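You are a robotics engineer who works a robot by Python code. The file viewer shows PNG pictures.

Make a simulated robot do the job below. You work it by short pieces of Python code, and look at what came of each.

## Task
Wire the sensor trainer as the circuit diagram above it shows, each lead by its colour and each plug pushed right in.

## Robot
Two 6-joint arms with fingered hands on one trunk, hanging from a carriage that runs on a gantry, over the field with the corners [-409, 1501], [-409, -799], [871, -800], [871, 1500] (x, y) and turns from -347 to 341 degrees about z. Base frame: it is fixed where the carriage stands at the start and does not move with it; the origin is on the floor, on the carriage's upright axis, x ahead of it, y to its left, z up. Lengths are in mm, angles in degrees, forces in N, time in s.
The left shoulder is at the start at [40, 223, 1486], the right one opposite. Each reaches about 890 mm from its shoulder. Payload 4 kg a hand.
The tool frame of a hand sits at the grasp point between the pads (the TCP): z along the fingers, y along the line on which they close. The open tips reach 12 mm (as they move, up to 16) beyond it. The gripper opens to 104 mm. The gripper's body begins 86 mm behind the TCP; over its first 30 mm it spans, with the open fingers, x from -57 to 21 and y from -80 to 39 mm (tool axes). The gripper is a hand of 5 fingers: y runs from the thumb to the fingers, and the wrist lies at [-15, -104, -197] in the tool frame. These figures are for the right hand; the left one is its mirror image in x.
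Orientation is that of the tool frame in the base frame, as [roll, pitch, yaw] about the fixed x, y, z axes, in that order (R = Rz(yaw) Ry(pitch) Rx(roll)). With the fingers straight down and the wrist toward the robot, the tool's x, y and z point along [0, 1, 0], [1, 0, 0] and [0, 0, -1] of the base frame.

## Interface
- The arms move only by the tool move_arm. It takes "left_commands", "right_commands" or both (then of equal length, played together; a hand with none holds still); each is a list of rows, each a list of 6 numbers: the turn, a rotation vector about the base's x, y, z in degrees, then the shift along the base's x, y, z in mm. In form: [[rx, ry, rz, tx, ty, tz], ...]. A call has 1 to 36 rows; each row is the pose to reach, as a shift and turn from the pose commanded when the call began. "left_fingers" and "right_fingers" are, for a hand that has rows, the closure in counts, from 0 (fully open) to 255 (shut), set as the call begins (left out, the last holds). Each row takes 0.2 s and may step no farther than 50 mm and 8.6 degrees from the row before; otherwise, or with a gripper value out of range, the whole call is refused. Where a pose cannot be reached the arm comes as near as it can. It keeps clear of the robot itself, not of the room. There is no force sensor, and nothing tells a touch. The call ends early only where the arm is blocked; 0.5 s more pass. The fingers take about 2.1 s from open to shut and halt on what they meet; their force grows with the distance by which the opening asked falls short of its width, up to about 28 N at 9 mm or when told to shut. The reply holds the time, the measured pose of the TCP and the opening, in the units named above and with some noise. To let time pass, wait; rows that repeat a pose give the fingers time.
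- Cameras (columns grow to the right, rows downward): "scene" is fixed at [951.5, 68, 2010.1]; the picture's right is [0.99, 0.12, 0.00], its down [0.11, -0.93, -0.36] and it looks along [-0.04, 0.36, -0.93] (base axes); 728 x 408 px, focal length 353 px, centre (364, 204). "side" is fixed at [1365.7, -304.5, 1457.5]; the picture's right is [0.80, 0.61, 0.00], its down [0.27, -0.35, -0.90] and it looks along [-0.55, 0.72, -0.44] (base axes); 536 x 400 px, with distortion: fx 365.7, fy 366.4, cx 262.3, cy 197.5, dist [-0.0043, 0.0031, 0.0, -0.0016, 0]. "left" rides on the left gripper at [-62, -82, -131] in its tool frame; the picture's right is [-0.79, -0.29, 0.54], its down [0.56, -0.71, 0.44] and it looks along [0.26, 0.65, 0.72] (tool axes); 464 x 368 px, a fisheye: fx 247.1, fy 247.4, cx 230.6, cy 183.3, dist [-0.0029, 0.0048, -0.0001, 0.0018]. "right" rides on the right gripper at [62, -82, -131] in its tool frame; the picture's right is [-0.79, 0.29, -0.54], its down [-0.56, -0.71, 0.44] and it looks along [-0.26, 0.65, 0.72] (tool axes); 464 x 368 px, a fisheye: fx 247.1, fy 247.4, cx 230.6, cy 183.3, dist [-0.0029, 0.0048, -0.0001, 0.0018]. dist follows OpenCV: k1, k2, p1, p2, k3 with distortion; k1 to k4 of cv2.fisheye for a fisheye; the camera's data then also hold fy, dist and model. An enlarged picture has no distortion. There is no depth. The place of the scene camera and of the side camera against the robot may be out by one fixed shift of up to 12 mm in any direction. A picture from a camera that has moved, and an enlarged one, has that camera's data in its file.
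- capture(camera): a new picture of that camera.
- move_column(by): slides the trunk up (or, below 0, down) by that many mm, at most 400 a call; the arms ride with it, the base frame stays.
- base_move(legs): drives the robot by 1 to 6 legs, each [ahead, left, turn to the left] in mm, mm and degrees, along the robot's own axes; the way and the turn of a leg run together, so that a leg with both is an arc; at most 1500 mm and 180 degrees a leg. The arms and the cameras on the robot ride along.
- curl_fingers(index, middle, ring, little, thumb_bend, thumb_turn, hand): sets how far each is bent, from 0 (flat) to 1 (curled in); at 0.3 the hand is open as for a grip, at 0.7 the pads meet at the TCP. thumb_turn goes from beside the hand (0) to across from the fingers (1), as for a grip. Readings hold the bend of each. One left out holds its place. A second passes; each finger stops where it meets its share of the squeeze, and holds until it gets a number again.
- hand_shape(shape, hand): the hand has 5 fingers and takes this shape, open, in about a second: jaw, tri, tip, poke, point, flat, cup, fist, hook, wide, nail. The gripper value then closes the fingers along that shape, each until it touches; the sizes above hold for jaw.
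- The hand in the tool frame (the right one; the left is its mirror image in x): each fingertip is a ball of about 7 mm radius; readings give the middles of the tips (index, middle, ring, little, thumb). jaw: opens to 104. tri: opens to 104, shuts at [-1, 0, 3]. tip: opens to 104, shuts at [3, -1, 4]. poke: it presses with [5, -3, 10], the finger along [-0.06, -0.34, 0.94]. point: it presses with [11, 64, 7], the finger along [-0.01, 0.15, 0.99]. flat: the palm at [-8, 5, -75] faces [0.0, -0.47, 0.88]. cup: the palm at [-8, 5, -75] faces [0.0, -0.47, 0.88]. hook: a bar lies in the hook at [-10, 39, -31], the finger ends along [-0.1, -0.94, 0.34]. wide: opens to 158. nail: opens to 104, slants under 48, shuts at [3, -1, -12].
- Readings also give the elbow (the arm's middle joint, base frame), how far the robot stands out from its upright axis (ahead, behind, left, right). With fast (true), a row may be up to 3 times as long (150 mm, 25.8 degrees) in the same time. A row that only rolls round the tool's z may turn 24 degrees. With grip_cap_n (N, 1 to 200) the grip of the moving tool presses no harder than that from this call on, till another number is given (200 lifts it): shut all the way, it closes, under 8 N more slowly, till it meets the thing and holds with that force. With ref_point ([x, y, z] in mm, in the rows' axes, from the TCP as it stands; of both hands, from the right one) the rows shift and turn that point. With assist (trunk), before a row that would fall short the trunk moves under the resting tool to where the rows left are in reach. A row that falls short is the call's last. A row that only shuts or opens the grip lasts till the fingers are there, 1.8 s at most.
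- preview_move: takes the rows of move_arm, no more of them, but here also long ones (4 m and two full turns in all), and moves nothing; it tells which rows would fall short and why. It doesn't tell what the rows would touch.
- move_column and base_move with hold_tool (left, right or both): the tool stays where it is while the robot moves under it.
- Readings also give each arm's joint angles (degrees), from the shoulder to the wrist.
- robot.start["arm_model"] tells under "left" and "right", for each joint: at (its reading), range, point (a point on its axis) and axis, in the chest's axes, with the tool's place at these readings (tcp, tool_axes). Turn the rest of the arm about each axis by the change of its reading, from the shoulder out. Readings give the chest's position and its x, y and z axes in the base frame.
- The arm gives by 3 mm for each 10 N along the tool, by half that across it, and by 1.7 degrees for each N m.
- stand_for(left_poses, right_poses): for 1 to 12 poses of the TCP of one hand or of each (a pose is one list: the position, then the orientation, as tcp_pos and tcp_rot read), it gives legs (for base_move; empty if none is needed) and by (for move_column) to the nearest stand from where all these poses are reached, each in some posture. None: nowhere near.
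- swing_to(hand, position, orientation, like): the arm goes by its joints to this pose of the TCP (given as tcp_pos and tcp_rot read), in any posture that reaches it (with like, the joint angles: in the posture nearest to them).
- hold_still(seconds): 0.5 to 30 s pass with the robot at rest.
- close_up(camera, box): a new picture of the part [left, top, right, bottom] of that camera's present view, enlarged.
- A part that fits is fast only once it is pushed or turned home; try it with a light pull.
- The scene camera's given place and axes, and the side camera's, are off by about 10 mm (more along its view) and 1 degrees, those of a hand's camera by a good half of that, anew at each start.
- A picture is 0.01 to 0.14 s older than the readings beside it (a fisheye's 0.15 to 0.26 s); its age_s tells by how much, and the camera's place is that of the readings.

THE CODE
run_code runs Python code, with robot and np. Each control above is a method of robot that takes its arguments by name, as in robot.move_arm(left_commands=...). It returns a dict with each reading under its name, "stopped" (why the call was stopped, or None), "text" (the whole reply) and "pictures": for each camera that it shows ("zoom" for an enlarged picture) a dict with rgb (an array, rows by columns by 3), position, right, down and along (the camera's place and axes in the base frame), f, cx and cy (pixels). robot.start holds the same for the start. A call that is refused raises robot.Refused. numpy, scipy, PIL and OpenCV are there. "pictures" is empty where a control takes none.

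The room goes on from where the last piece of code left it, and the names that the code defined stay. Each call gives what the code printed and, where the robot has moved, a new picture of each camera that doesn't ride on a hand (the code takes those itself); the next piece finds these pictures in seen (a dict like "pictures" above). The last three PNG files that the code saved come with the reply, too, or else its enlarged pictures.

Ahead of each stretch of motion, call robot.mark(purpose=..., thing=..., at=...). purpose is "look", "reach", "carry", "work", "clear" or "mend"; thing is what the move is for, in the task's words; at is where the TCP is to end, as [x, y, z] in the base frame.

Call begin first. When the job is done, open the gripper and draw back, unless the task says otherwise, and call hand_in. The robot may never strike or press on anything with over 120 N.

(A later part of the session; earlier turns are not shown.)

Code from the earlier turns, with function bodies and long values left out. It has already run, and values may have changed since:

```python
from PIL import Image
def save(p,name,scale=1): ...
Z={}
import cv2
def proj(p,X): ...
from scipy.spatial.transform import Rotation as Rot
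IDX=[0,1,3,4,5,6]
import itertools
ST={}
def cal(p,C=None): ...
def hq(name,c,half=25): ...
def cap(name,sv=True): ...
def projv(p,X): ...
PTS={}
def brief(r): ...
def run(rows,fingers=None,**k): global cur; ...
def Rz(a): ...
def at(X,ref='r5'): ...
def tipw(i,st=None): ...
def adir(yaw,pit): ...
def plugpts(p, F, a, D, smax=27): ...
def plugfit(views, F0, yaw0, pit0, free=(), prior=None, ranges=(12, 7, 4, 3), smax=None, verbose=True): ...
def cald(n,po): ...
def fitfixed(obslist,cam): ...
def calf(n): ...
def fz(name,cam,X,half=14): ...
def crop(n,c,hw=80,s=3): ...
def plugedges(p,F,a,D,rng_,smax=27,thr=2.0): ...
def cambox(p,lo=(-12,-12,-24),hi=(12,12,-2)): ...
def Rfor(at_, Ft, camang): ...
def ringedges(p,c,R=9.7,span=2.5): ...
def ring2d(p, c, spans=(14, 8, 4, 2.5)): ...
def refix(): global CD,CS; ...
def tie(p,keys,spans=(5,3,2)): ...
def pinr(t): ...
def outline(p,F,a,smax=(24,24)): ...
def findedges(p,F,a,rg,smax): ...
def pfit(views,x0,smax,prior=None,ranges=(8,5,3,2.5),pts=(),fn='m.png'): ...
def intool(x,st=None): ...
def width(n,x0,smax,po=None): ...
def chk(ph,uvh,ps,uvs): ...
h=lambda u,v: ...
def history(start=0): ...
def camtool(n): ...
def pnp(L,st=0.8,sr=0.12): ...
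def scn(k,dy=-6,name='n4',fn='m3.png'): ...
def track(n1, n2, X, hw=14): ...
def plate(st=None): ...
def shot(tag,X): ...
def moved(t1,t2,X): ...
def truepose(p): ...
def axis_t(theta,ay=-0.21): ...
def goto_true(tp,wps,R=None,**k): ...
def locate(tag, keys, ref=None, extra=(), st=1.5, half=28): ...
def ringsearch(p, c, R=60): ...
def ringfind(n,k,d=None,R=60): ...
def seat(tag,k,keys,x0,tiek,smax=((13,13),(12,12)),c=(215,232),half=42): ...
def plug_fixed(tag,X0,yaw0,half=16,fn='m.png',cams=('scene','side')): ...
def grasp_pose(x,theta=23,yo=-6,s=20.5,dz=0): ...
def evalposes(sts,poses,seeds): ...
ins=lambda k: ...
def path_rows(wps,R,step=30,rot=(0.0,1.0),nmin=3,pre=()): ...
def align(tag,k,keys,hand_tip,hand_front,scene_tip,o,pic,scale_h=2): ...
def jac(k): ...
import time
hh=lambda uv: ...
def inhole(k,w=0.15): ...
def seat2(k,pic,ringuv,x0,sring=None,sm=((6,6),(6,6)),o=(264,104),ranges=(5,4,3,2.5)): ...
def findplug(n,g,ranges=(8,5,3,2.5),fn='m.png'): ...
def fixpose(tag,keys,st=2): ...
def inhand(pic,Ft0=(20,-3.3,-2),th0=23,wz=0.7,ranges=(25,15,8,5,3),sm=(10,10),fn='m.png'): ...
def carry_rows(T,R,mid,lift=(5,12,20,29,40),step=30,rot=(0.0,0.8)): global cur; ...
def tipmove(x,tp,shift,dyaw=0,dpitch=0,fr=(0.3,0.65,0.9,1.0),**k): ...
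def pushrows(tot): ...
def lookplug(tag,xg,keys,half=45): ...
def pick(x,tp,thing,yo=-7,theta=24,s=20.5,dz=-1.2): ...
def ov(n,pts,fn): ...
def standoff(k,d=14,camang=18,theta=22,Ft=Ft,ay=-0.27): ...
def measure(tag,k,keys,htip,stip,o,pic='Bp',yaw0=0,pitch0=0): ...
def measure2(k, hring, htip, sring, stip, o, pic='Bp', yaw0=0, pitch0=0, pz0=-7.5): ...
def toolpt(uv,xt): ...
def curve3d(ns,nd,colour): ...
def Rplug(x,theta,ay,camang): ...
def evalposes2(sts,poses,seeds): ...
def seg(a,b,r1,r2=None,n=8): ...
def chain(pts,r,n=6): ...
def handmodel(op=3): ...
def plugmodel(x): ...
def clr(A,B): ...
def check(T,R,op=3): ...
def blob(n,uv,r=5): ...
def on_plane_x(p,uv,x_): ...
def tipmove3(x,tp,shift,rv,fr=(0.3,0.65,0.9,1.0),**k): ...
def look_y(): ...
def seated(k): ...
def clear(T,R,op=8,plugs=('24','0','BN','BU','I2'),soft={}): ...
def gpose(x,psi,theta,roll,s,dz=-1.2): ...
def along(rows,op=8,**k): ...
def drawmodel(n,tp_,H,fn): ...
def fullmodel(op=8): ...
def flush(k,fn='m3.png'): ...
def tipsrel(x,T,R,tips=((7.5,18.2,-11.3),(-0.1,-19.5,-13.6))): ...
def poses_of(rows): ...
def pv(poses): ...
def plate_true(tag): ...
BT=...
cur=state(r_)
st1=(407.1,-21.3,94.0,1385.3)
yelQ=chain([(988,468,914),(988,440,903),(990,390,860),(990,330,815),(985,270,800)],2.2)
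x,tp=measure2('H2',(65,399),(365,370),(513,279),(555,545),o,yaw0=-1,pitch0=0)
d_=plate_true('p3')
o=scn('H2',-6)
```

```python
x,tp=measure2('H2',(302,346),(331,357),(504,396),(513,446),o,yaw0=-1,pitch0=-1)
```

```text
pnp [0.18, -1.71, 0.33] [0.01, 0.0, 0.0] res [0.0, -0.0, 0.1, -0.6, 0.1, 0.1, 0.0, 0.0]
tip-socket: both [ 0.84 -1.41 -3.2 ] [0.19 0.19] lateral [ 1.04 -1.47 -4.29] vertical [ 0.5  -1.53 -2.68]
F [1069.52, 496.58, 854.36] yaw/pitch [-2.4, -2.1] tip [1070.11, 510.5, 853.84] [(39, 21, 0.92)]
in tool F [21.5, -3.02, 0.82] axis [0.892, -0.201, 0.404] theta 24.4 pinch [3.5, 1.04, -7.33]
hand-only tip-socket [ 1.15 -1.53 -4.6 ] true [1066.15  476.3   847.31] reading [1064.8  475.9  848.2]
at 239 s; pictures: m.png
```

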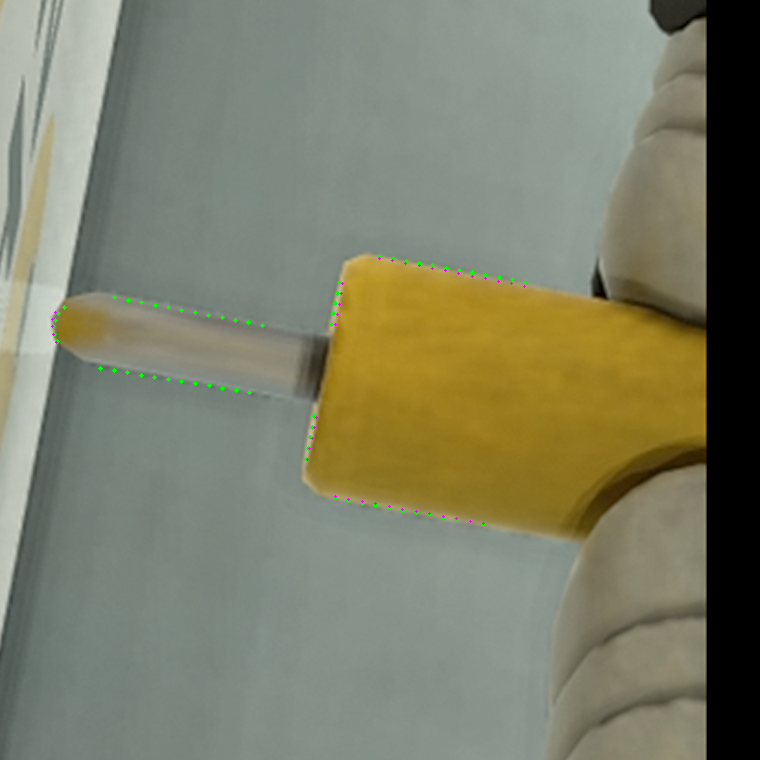

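```python
XP3=plate(ST['p3a']);shot('p4',XP3);print('plate moved',moved('p3','p4',XP3),'reading',plate()-XP3)
cap('b1r',False)
nm=fixpose('b1',['H1','H2'],st=3);tpb=truepose(cald('b1r','b1'));print(tpb['p'],cur['p'])
fz('sd','side',PTS['H2']+[0,-15,10],24);save(Z['sd'],'sd.png',2);save(Z['b1r'],'m2.png',2)
```

```text
plate moved [-1.44 12.84 -5.06] reading [-2.07 12.58 -5.37]
 ring b1H1 H1 [-7.9, 23.3] scale 0.012 med 0.51 70 q 40.0
 ring b1H2 H2 [-4.8, 18.7] scale 0.028 med 0.16 63 q 34.0
pnp [0.26, -1.38, 1.28] [0.01, -0.03, 0.02] res [0.1, 0.0, -0.2, -0.1, 0.1, -0.5, 0.4, 0.1, -0.2, 0.2]
[1066.35  476.15  846.34] [1064.8  475.9  848.2]
at 239 s; pictures: sd.png, m2.png
```

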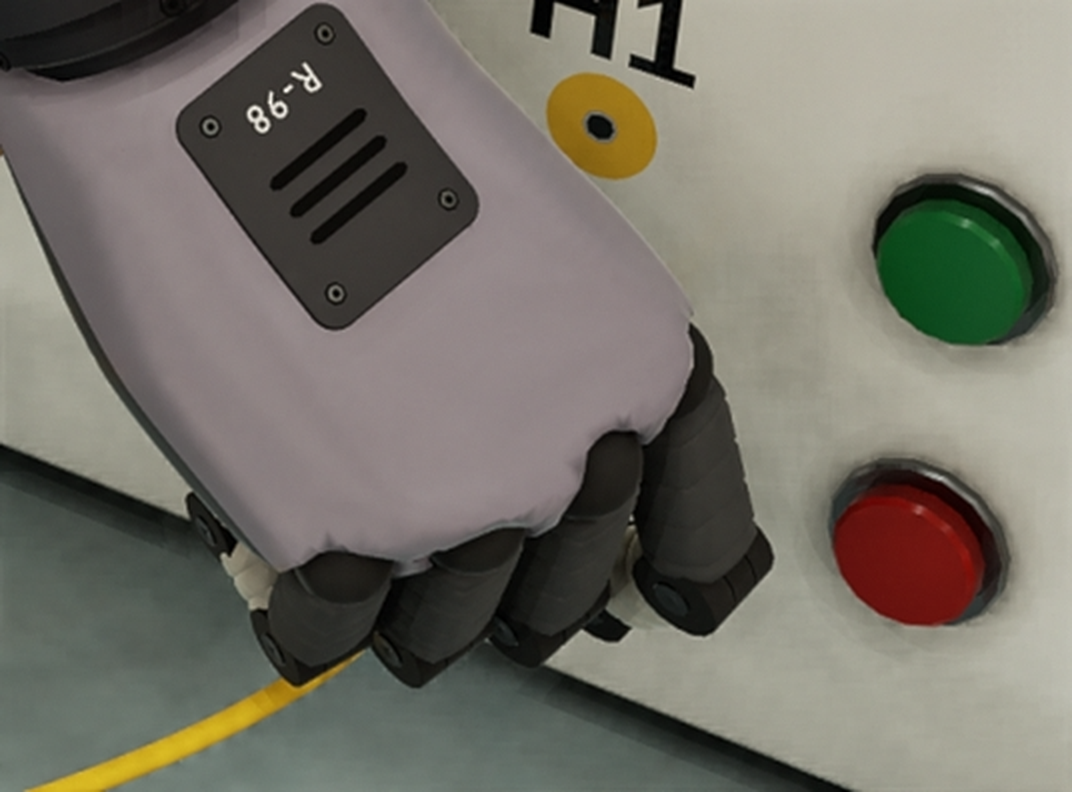

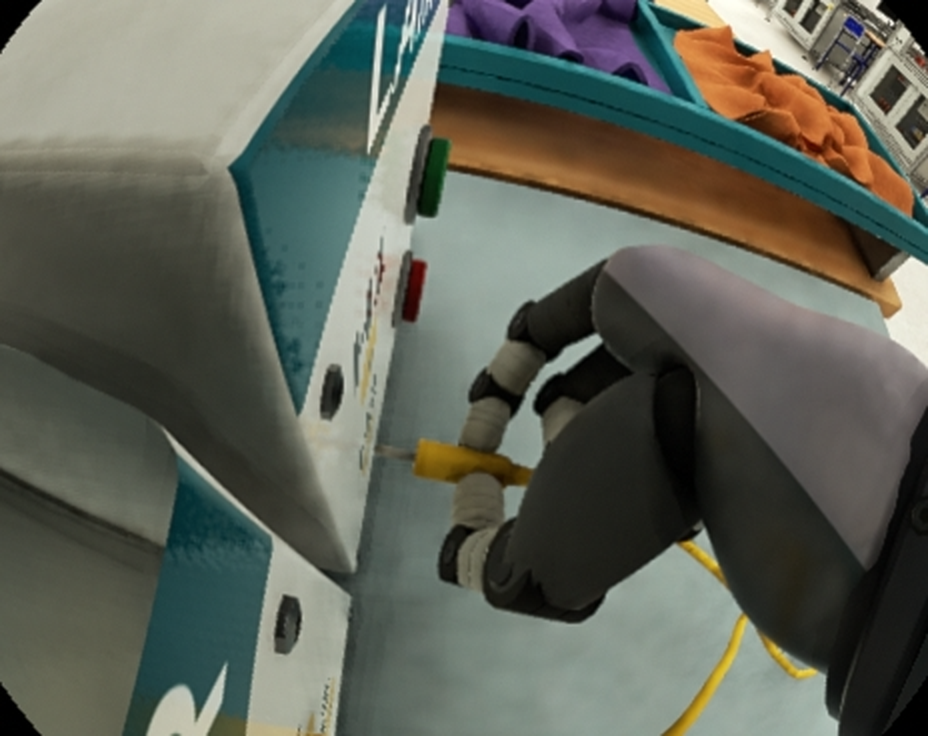

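```python
robot.mark(purpose='work',thing='second yellow plug into socket H2',at=[float(v) for v in cur['p']+[-1,16,4]])
run([[0,0,0,-0.5,-0.6,2.1],[0,0,0,-0.9,-0.5,3.9],[0,0,0,-0.9,1.0,3.9],[0,0,0,-0.9,3.0,3.9],[0,0,0,-0.9,4.5,3.9],[0,0,0,-0.9,4.9,3.9]])
time.sleep(0.4)
hq('Bp',(200,232),38);save(Z['Bp'],'m2.png',2);o=scn('H2',-6)
```

```text
t 240.3 p [1063.3  480.4  851. ] rot [-169.5, -19.7, 72.0] w 5.6 tips [  6.5   8.3 -11.4] [  0.9 -12.8 -12.7] q [ 16.  35.   0.  52.   3. -59. 108.] chest z 1385.3 stopped None
  ! right joints allow a turn about the tool's z of: [30.0, -60.0]
crop origin [264 104]
at 240 s; pictures: scene, side, m2.png, m3.png
```

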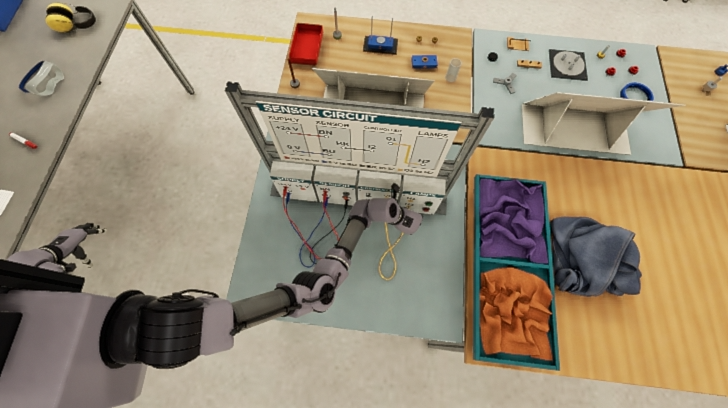

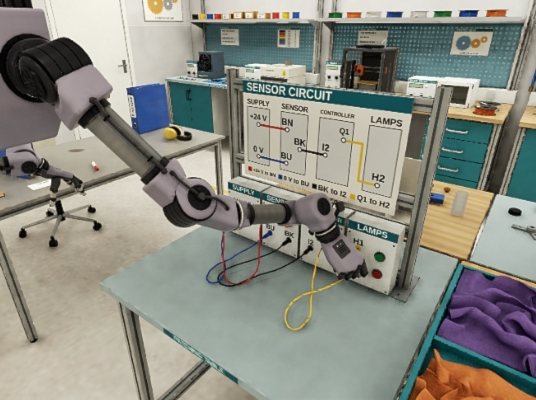

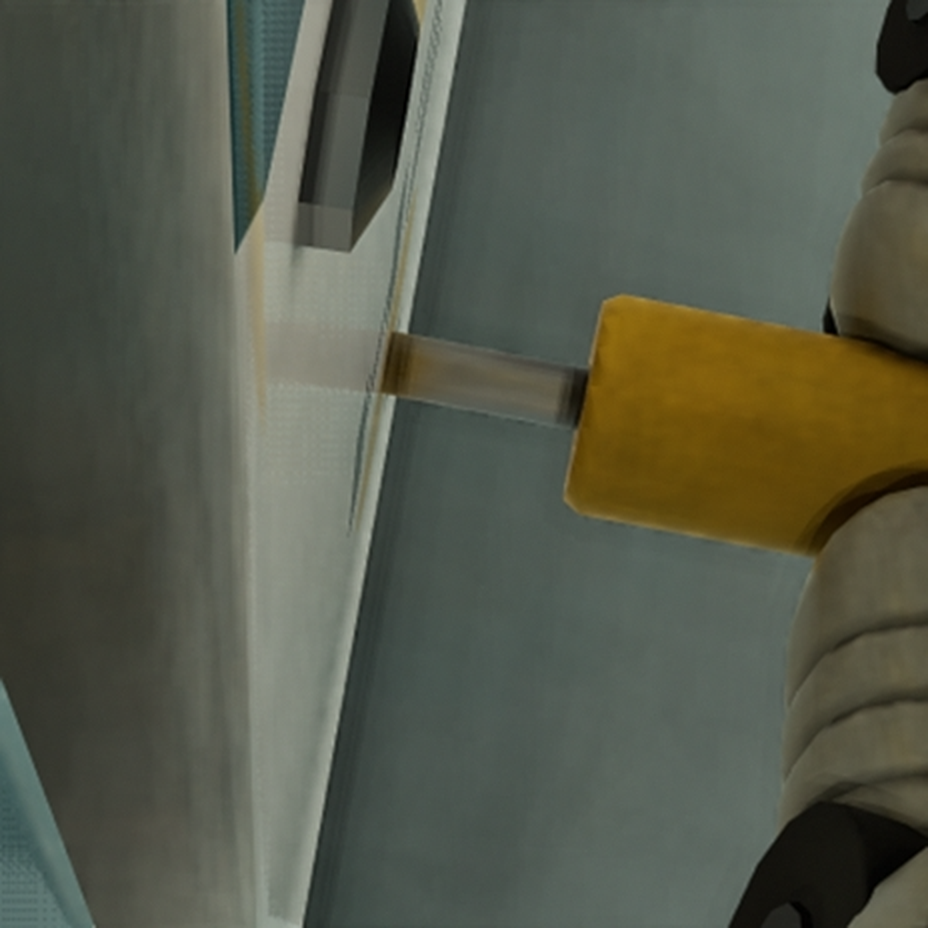

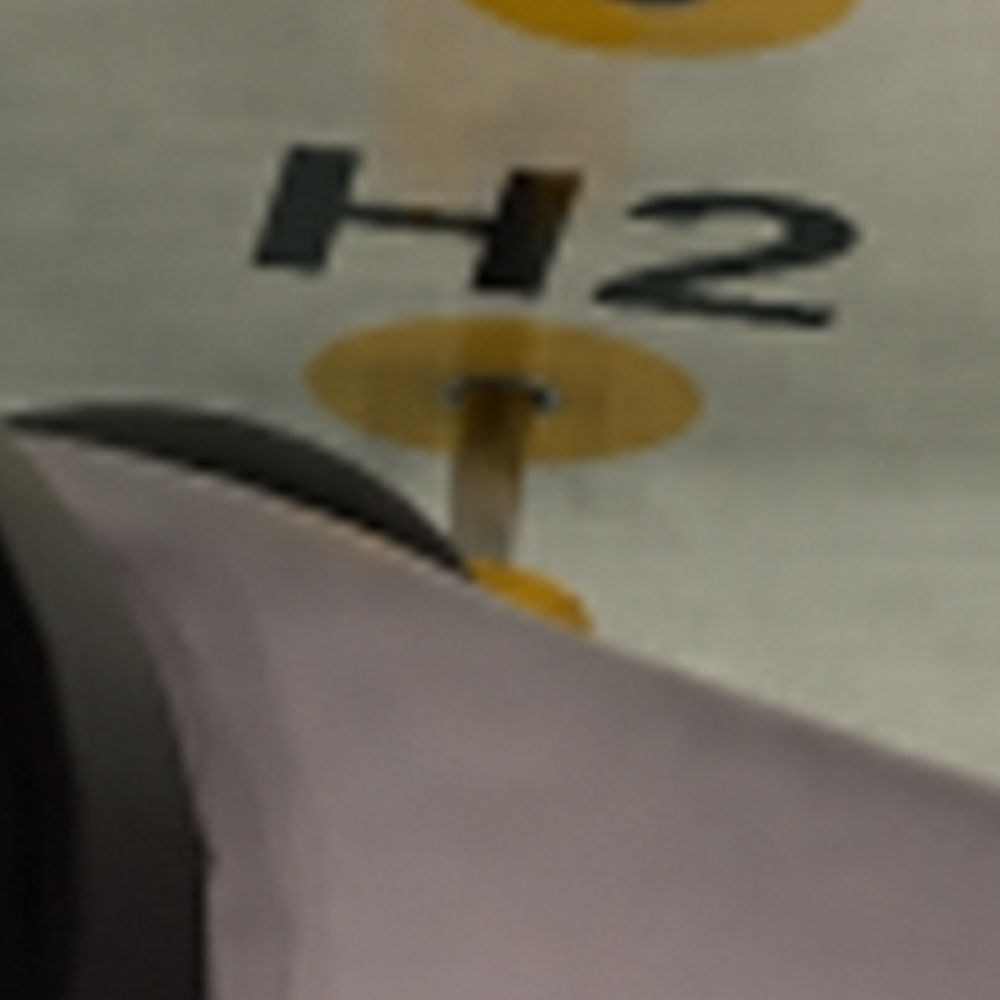

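```python
XP=plate();shot('p0',XP)
run(pushrows((-2.1,22.5,4.4)),fingers=255,grip_cap_n=24)
time.sleep(0.4)
shot('p1',XP);print('moved',moved('p0','p1',XP))
cap('b2');o=scn('H2',-6);fz('sd','side',PTS['H2']+[0,-15,10],24);save(Z['sd'],'sd.png',2)
```

```text
t 242.0 p [1063.9  493.5  851.3] rot [-169.6, -19.2, 71.4] w 4.3 tips [  6.3   8.5 -12.2] [ -3.4 -11.2 -14. ] q [ 22.  33.   0.  45.   1. -58. 107.] chest z 1383.8 stopped None
  ! right joints allow a turn about the tool's z of: [20.0, -60.0]
moved [ 0.75 15.33  0.65]
crop origin [264 104]
at 242 s; pictures: scene, side, b2.png, m3.png, sd.png
```

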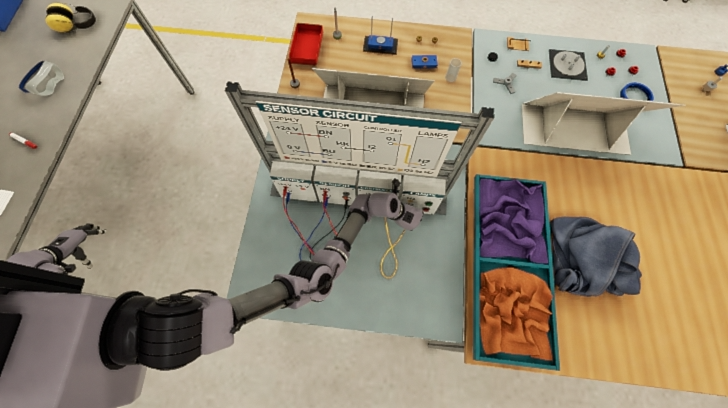

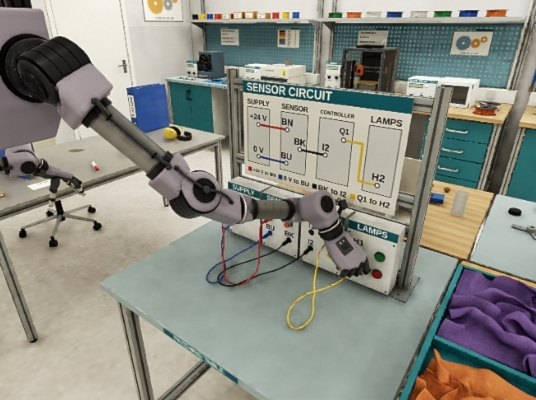

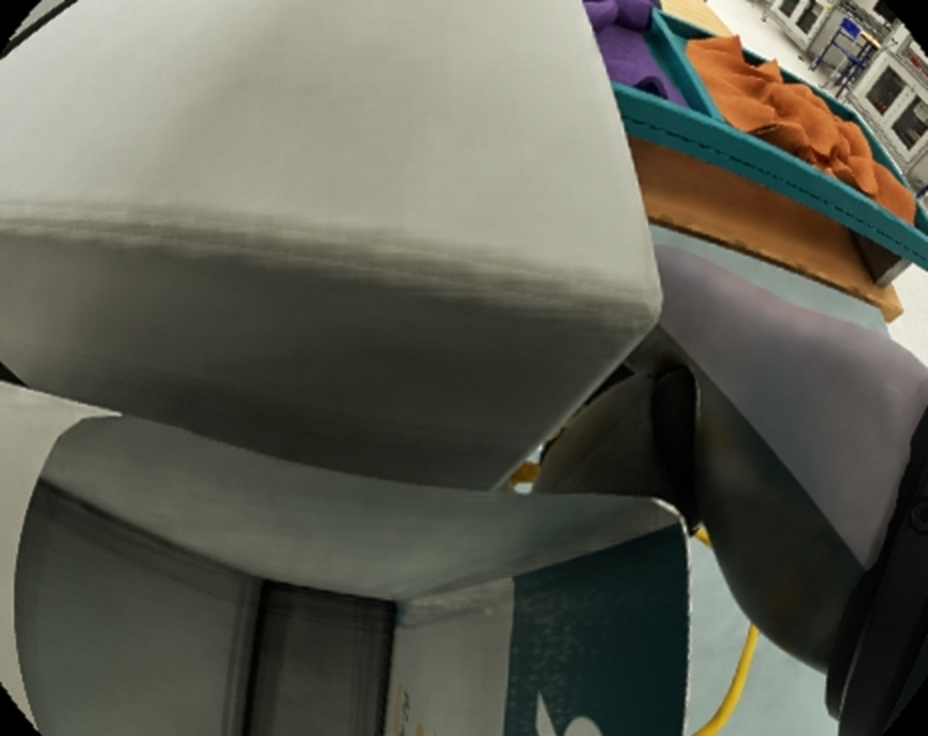

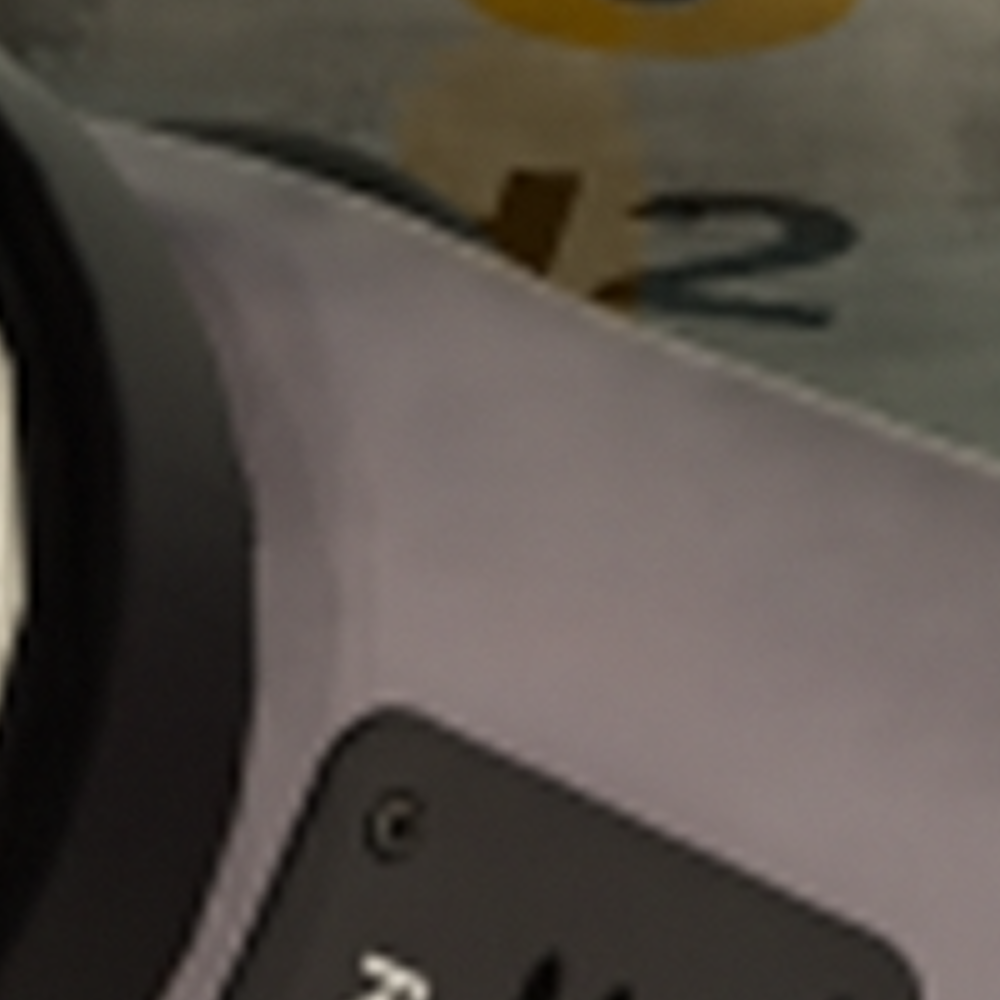

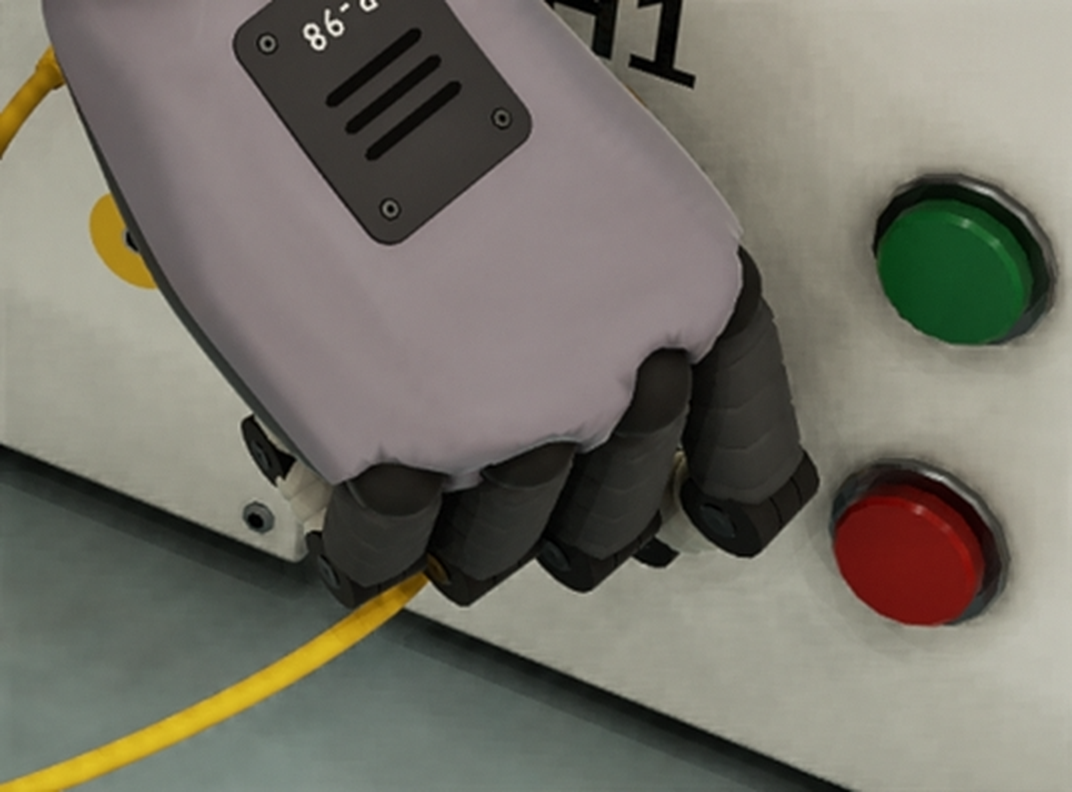

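```python
def shoulder(k,tag):
    hq('Yp',(258,235),24);p=cal(Z['Yp']);tpn=truepose(p)
    d_=plate_true(tag);sh=cur['p']+d_-tpn['p'];p['position']=p['position']+sh;print(sh,p['position'])
    im=cv2.resize((255*(Z['Yp']['rgb']/255.)**0.6).astype(np.uint8),(928,928),interpolation=cv2.INTER_CUBIC)
    for y_,r_,col in ((-30,5.2,(0,255,0)),):
        for t in np.radians(np.arange(0,360,10)):
            q=projv(p,PTS[k]+[r_*np.cos(t),y_,r_*np.sin(t)])*2+0.5;cv2.circle(im,(int(q[0]),int(q[1])),2,col,-1)
    Image.fromarray(im).save('m2.png');print('px/mm',np.linalg.norm(projv(p,PTS[k]+[0,-30,0])-projv(p,PTS[k]+[0,-31,0]))*2)
shoulder('H2','p1')
```

```text
screw [ 2.04  0.13 -1.79] [0.17 0.17]
 screw [ 2.12  0.01 -2.23] [0.12 0.12]
[ 1.61 -0.71 -1.35] [1019.96  523.68 1008.41]
px/mm 21.262556038054647
at 242 s; pictures: m2.png
```

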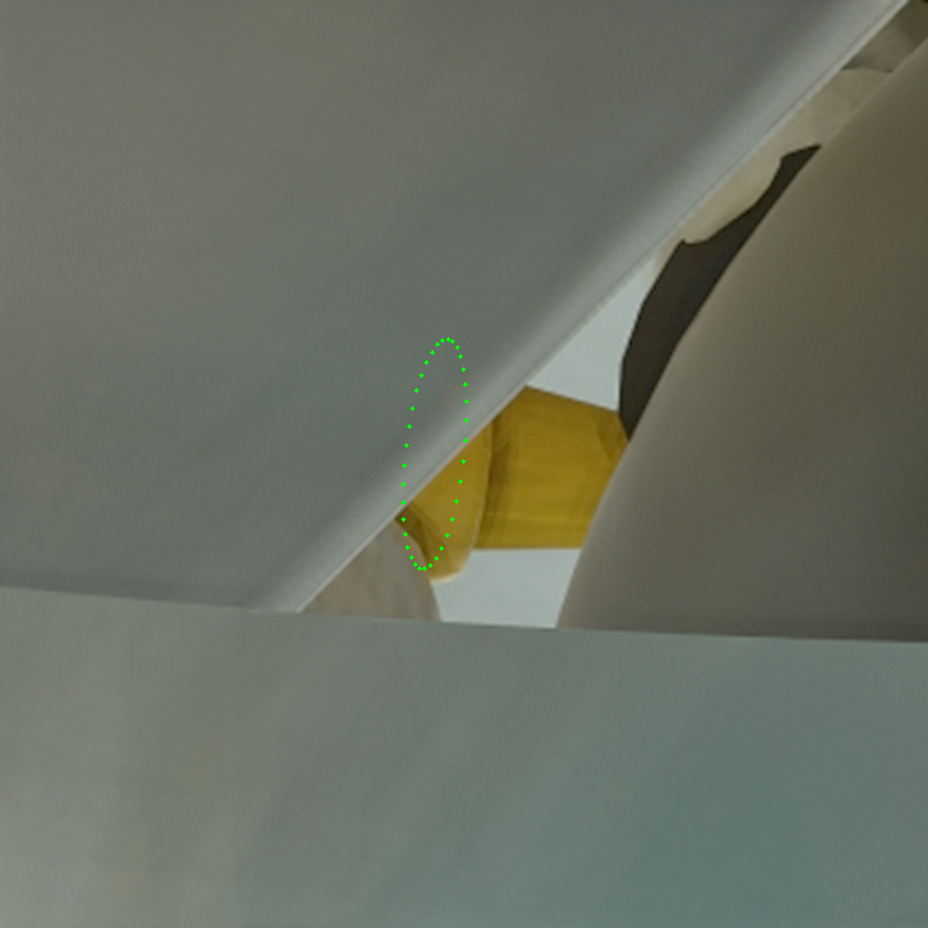

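```python
run([[0,0,0,-1.2,0.4,0],[0,0,0,-2.0,1.4,0.2],[0,0,0,-2.2,2.2,0.4],[0,0,0,-2.2,2.2,0.4]])
time.sleep(0.4)
shot('p1',XP);print('moved',moved('p0','p1',XP));shoulder('H2','p1')
```

```text
t 242.9 p [1063.8  494.1  851.7] rot [-169.8, -19.2, 71.5] w 4.4 tips [  6.3   8.5 -12.2] [ -3.4 -11.2 -14. ] q [ 22.  33.   0.  45.   0. -58. 107.] chest z 1383.8 stopped None
  ! right joints allow a turn about the tool's z of: [20.0, -60.0]
moved [-0.26 16.17  0.6 ]
 screw [ 4.2  -5.42  2.03] [0.39 0.39]
 screw [ 2.36  4.79 -4.33] [2.44 2.44]
[ 3.02 -0.65  0.35] [1020.36  524.13 1009.42]
px/mm 21.1718899869444
at 243 s; pictures: scene, side, m2.png
```

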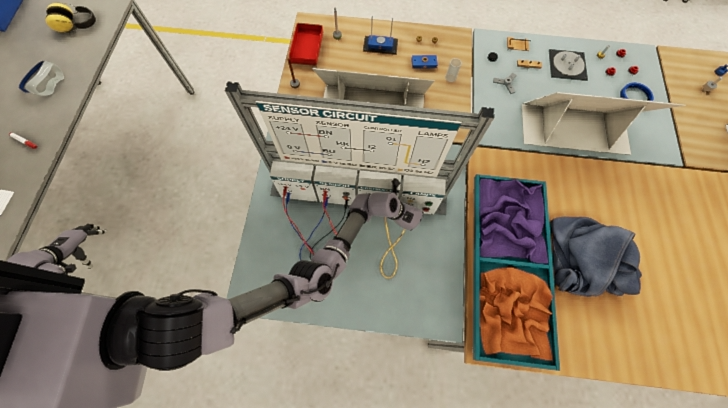

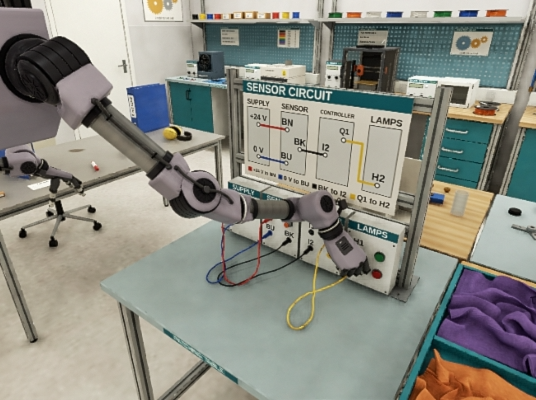

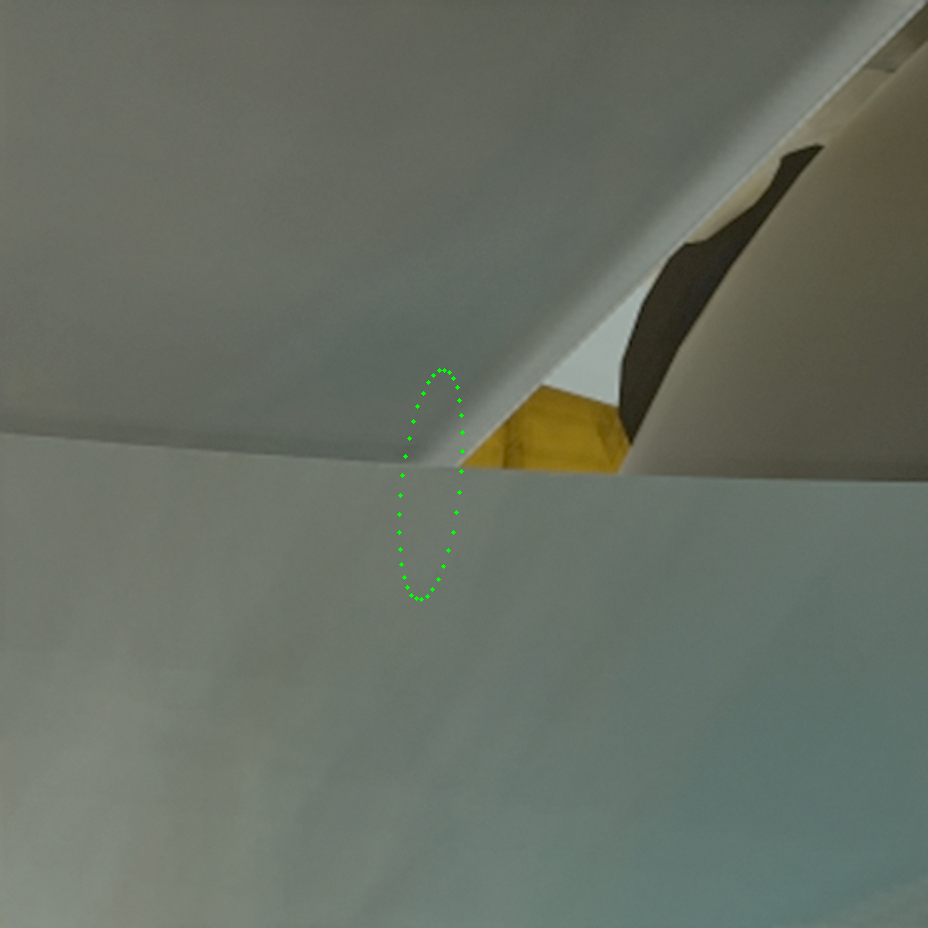

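```python
run([[0,0,0,1.0,-4,-1.1],[0,0,0,2.2,-8.4,-2.4],[0,0,0,3.1,-11.6,-3.3],[0,0,0,3.5,-13.7,-3.8]])
time.sleep(0.4)
shot('p2',XP);print('moved',moved('p0','p2',XP));shoulder('H2','p2')
c0=cur['p']-[0,1.5,0];Rend=cur['R']
Tend=np.array([960,250,1020.])
rows=path_rows([c0+[0,-9,16],c0+[-3,-44,44],(1030,370,965),Tend],Rend,step=34)
along(rows,10,plugs=('Q1','H2'),soft=dict(btn=BT,yel=yelQ))
Q,mg=evalposes2([st1],poses_of(rows),[cur['q'][IDX]]);print(mg.round(),Q[0,-1].round())
print(robot.preview_move(right_commands=rows)['text'][:100])
```

```text
t 244.0 p [1063.7  492.2  851. ] rot [-169.6, -19.9, 72.0] w 4.3 tips [  6.9   7.5 -11.4] [ -0.1 -10.8 -14. ] q [ 19.  34.   0.  48.   2. -58. 107.] chest z 1384.7 stopped None
  ! right joints allow a turn about the tool's z of: [30.0, -60.0]
moved [-0.42 12.74  0.07]
 screw [ 3.25 -3.91  2.06] [0.54 0.54]
 screw [ 0.94  0.15 -1.86] [0.16 0.16]
[ 3.38 -2.17  0.1 ] [1019.11  518.33 1010.39]
px/mm 21.23907397631101
[1064.  485.  862.] {'H2': ('index', 8.6)}
[1063.  472.  876.] {}
[1062.  453.  890.] {}
[1058.  433.  908.] {}
[1050.  412.  929.] {}
[1040.  390.  950.] {}
[1028.  367.  967.] {}
[1016.  342.  982.] {}
[1003.  319.  994.] {}
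[ 990.  297. 1004.] {}
[ 978.  277. 1012.] {}
[ 967.  261. 1017.] {}
[ 960.  250. 1020.] {}
[[  51.   51.   47.   44.   40.   28.  -30.  -83. -116. -140. -159. -171. -178.]] [-51.  64. 138.  23. -91. 155.]
right hand would fall short: row 7, 8, 9, 10, 11, 12, 13 (row 7: the arm can't take that pose from t
at 244 s; pictures: scene, side, m2.png
```

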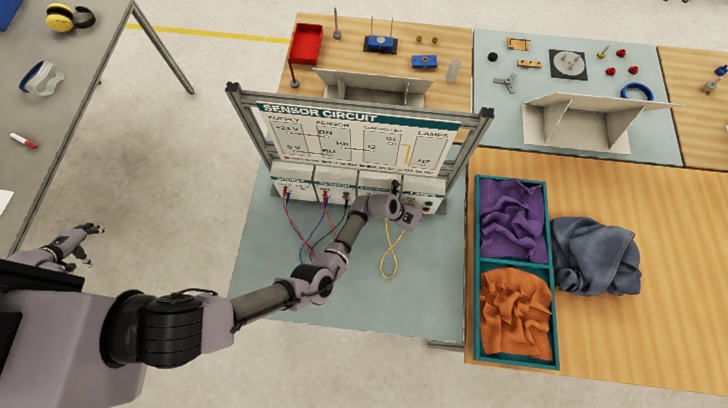

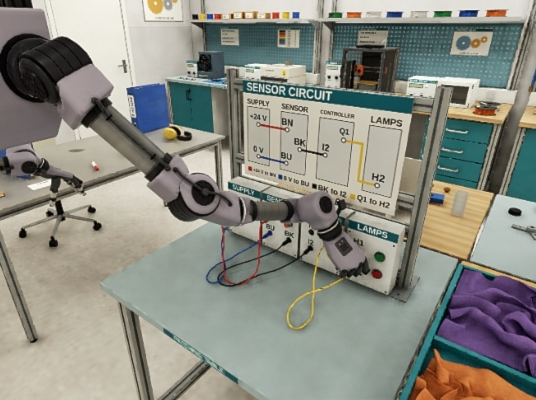

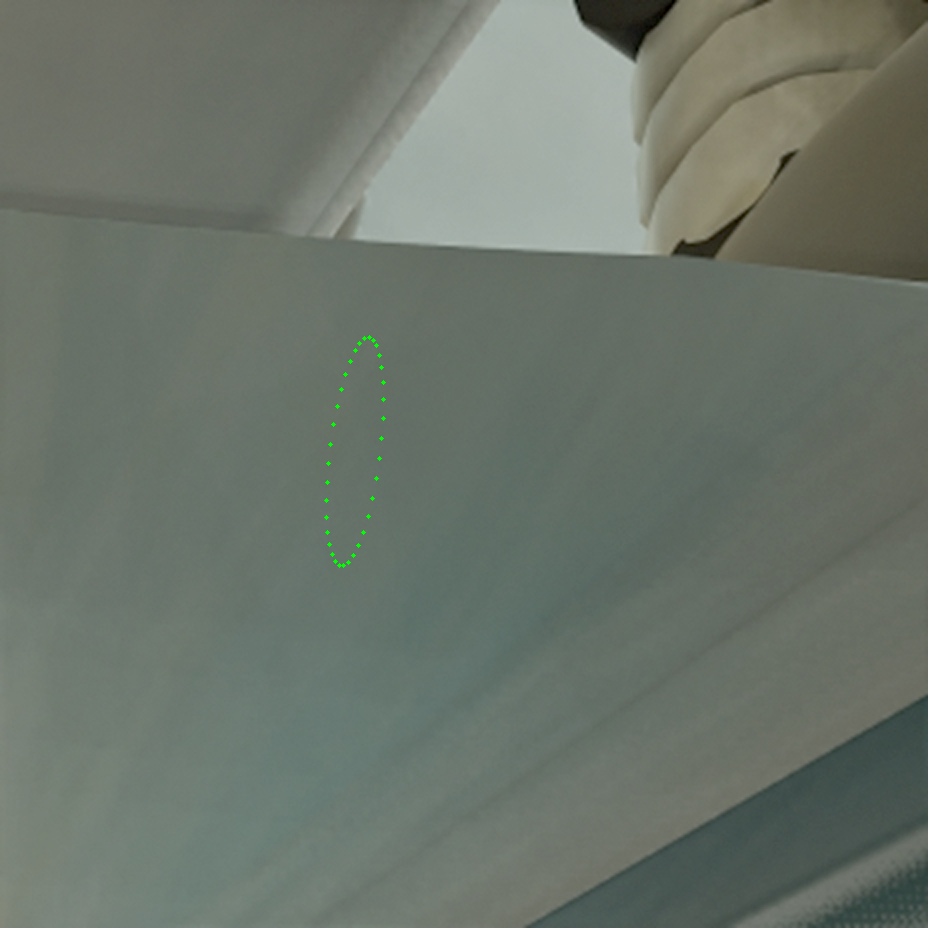

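```python
for Tend,yw in (((930,280,980),45),((900,270,990),55),((950,290,970),45),((900,290,980),40),((940,260,990),65)):
    Tend=np.array(Tend,float);Rend=Rz(yw)@cur['R']
    rows=path_rows([c0+[0,-9,16],c0+[-3,-44,42],(1020,385,945),Tend],Rend,step=34,rot=(0.2,1.0))
    Q,mg=evalposes2([st1],poses_of(rows),[cur['q'][IDX]]);print(Tend,yw,len(rows),mg.min().round(),Q[0,-1].round(),robot.preview_move(right_commands=rows)['text'][:40])
```

```text
[930. 280. 980.] 45 12 -170.0 [-59.  72. 123.   7. -37. 130.] right hand would fall short: row 7, 8, 9
[900. 270. 990.] 55 15 -164.0 [-66.  80. 121. -18. -32. 152.] right hand would fall short: row 8, 9, 1
[950. 290. 970.] 45 12 -160.0 [-59.  75. 117.  11. -32. 129.] right hand would fall short: row 7, 8, 9
[900. 290. 980.] 40 12 -154.0 [-58.  68. 130.   9. -49. 131.] right hand would fall short: row 7, 8, 9
[940. 260. 990.] 65 17 -224.0 [-66.  80.  97. -32. -10. 161.] right hand would fall short: row 9, 10,
at 244 s; pictures: scene, side
```

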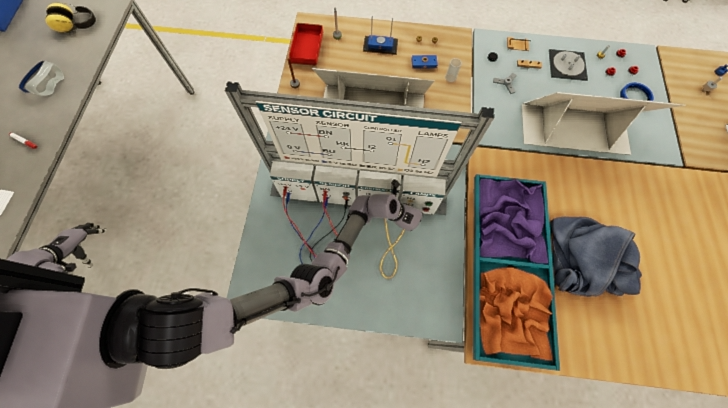

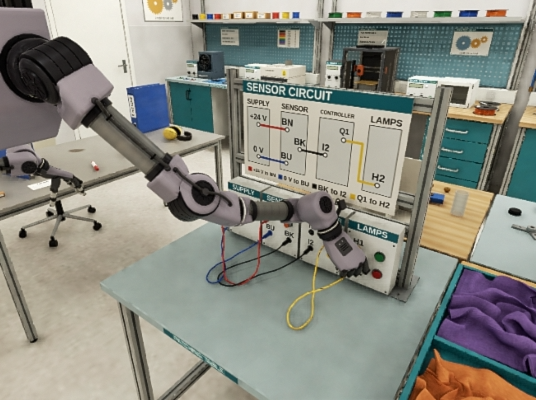

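```python
cands=[]
for X_ in (900,980,1060,1120):
  for Y_ in (270,310):
    for Z_ in (970,1020):
      for rv in itertools.product((-15,0,20),(-35,-20,0,15),(-35,-20,0,20)):
        cands.append((np.array([X_,Y_,Z_],float),rv))
poses=[(T_,Rot.from_rotvec(rv,degrees=True).as_matrix()@cur['R']) for T_,rv in cands]
q0=cur['q'][IDX];Q,mg=evalposes2([st1],poses,[q0]);Q=Q[0];mg=mg[0]
cost=np.abs(Q-q0).max(1)+0.3*np.array([np.linalg.norm(c[1]) for c in cands]);cost[mg<22]=1e9
for i in np.argsort(cost)[:8]:
    T_,R_=poses[i];mid=0.5*(c0+[-3,-44,42]+T_)+[0,0,5]
    rows=path_rows([c0+[0,-9,16],c0+[-2,-44,42],mid,T_],R_,step=34,rot=(0.2,1.0))
    Q2,m2=evalposes2([st1],poses_of(rows),[q0]);print(cands[i],Q[i].round(),mg[i].round(),m2.min().round(),len(rows),robot.preview_move(right_commands=rows)['text'][:30])
```

```text
(array([1120.,  310.,  970.]), (-15, 0, -20)) [-26.  74.  90.  45. -84. 141.] 23.0 23.0 9 every row is in reach
right fi
(array([1120.,  310.,  970.]), (-15, -35, 0)) [-25.  52.  90. -14. -85. 129.] 30.0 30.0 10 every row is in reach
right fi
(array([1060.,  310.,  970.]), (-15, -35, 0)) [-23.  45.  98. -21. -92. 124.] 23.0 23.0 10 every row is in reach
right fi
(array([1120.,  310.,  970.]), (-15, -20, 0)) [-37.  71.  97.  16. -79. 139.] 25.0 25.0 9 every row is in reach
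right fi
(array([1060.,  310.,  970.]), (-15, -20, 0)) [-32.  62. 105.   9. -90. 135.] 25.0 25.0 9 every row is in reach
right fi
(array([1120.,  310.,  970.]), (-15, 15, -35)) [-11.  70.  78.  57. -92. 138.] 23.0 23.0 11 every row is in reach
right fi
(array([980., 310., 970.]), (0, -35, 0)) [-28.  34. 107. -36. -89. 133.] 26.0 26.0 10 every row is in reach
right fi
(array([1120.,  270.,  970.]), (-15, -35, 0)) [-39.  61.  97.  -7. -86. 141.] 23.0 23.0 11 every row is in reach
right fi
at 244 s; pictures: scene, side
```

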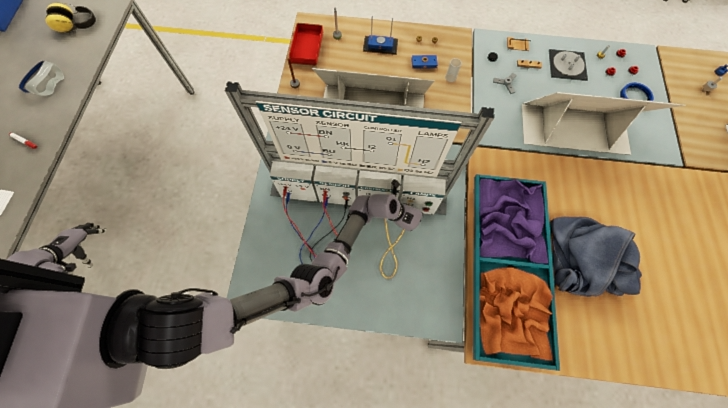

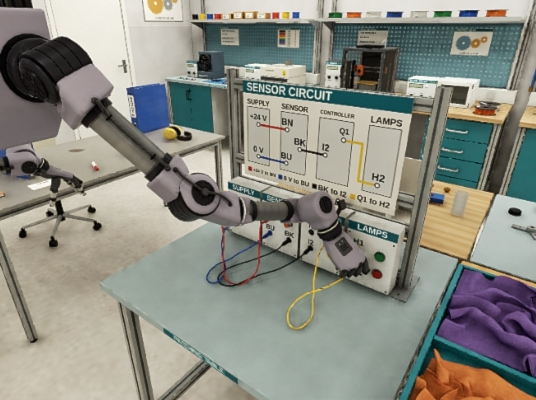

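```python
T1=np.array([1075,405,925.])
robot.mark(purpose='clear',thing='yellow plug in socket H2',at=[float(v) for v in T1])
run([[0]*6],fingers=200,grip_cap_n=5)
c0=cur['p'];R1_=Rot.from_rotvec((-4,-8,0),degrees=True).as_matrix()@cur['R']
rows=path_rows([c0+[0,-9,16],c0+[2,-44,44],T1],R1_,step=26,rot=(0.4,1.0))
along(rows,10,plugs=('Q1','H2'),soft=dict(btn=BT,yel=yelQ))
t_=robot.preview_move(right_commands=rows)['text'];print(t_[:40])
if t_.startswith('every row'):
    run(rows);time.sleep(0.4);cap('f0');flush('H2')
    hq('Yp',proj(cal(Z['f0']),PTS['H2']-[0,15,0]),30);save(Z['Yp'],'m2.png',2)
```

```text
t 245.7 p [1062.3  490.7  850.9] rot [-169.6, -19.9, 71.9] w 23.9 tips [  8.7  18.2 -12. ] [ -0.8 -19.4 -12.5] q [ 19.  34.   0.  48.   2. -58. 107.] chest z 1384.6 stopped None
  ! right joints allow a turn about the tool's z of: [30.0, -60.0]
[1062.  485.  863.] {'H2': ('index', 7.8)}
[1063.  471.  877.] {}
[1064.  451.  892.] {}
[1067.  432.  906.] {}
[1071.  415.  918.] {}
[1075.  405.  925.] {}
every row is in reach
right fingertips a
t 247.3 p [1074.7  407.6  925.1] rot [-178.8, -18.6, 74.9] w 23.3 tips [  8.7  18.2 -12. ] [  0.2 -19.7 -14.2] q [ -8.  48.   0.  84.   8. -75. 120.] chest z 1384.6 stopped None
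  ! right joints allow a turn about the tool's z of: [100.0, -70.0]
at 247 s; pictures: scene, side, f0.png, m3.png, m2.png
```

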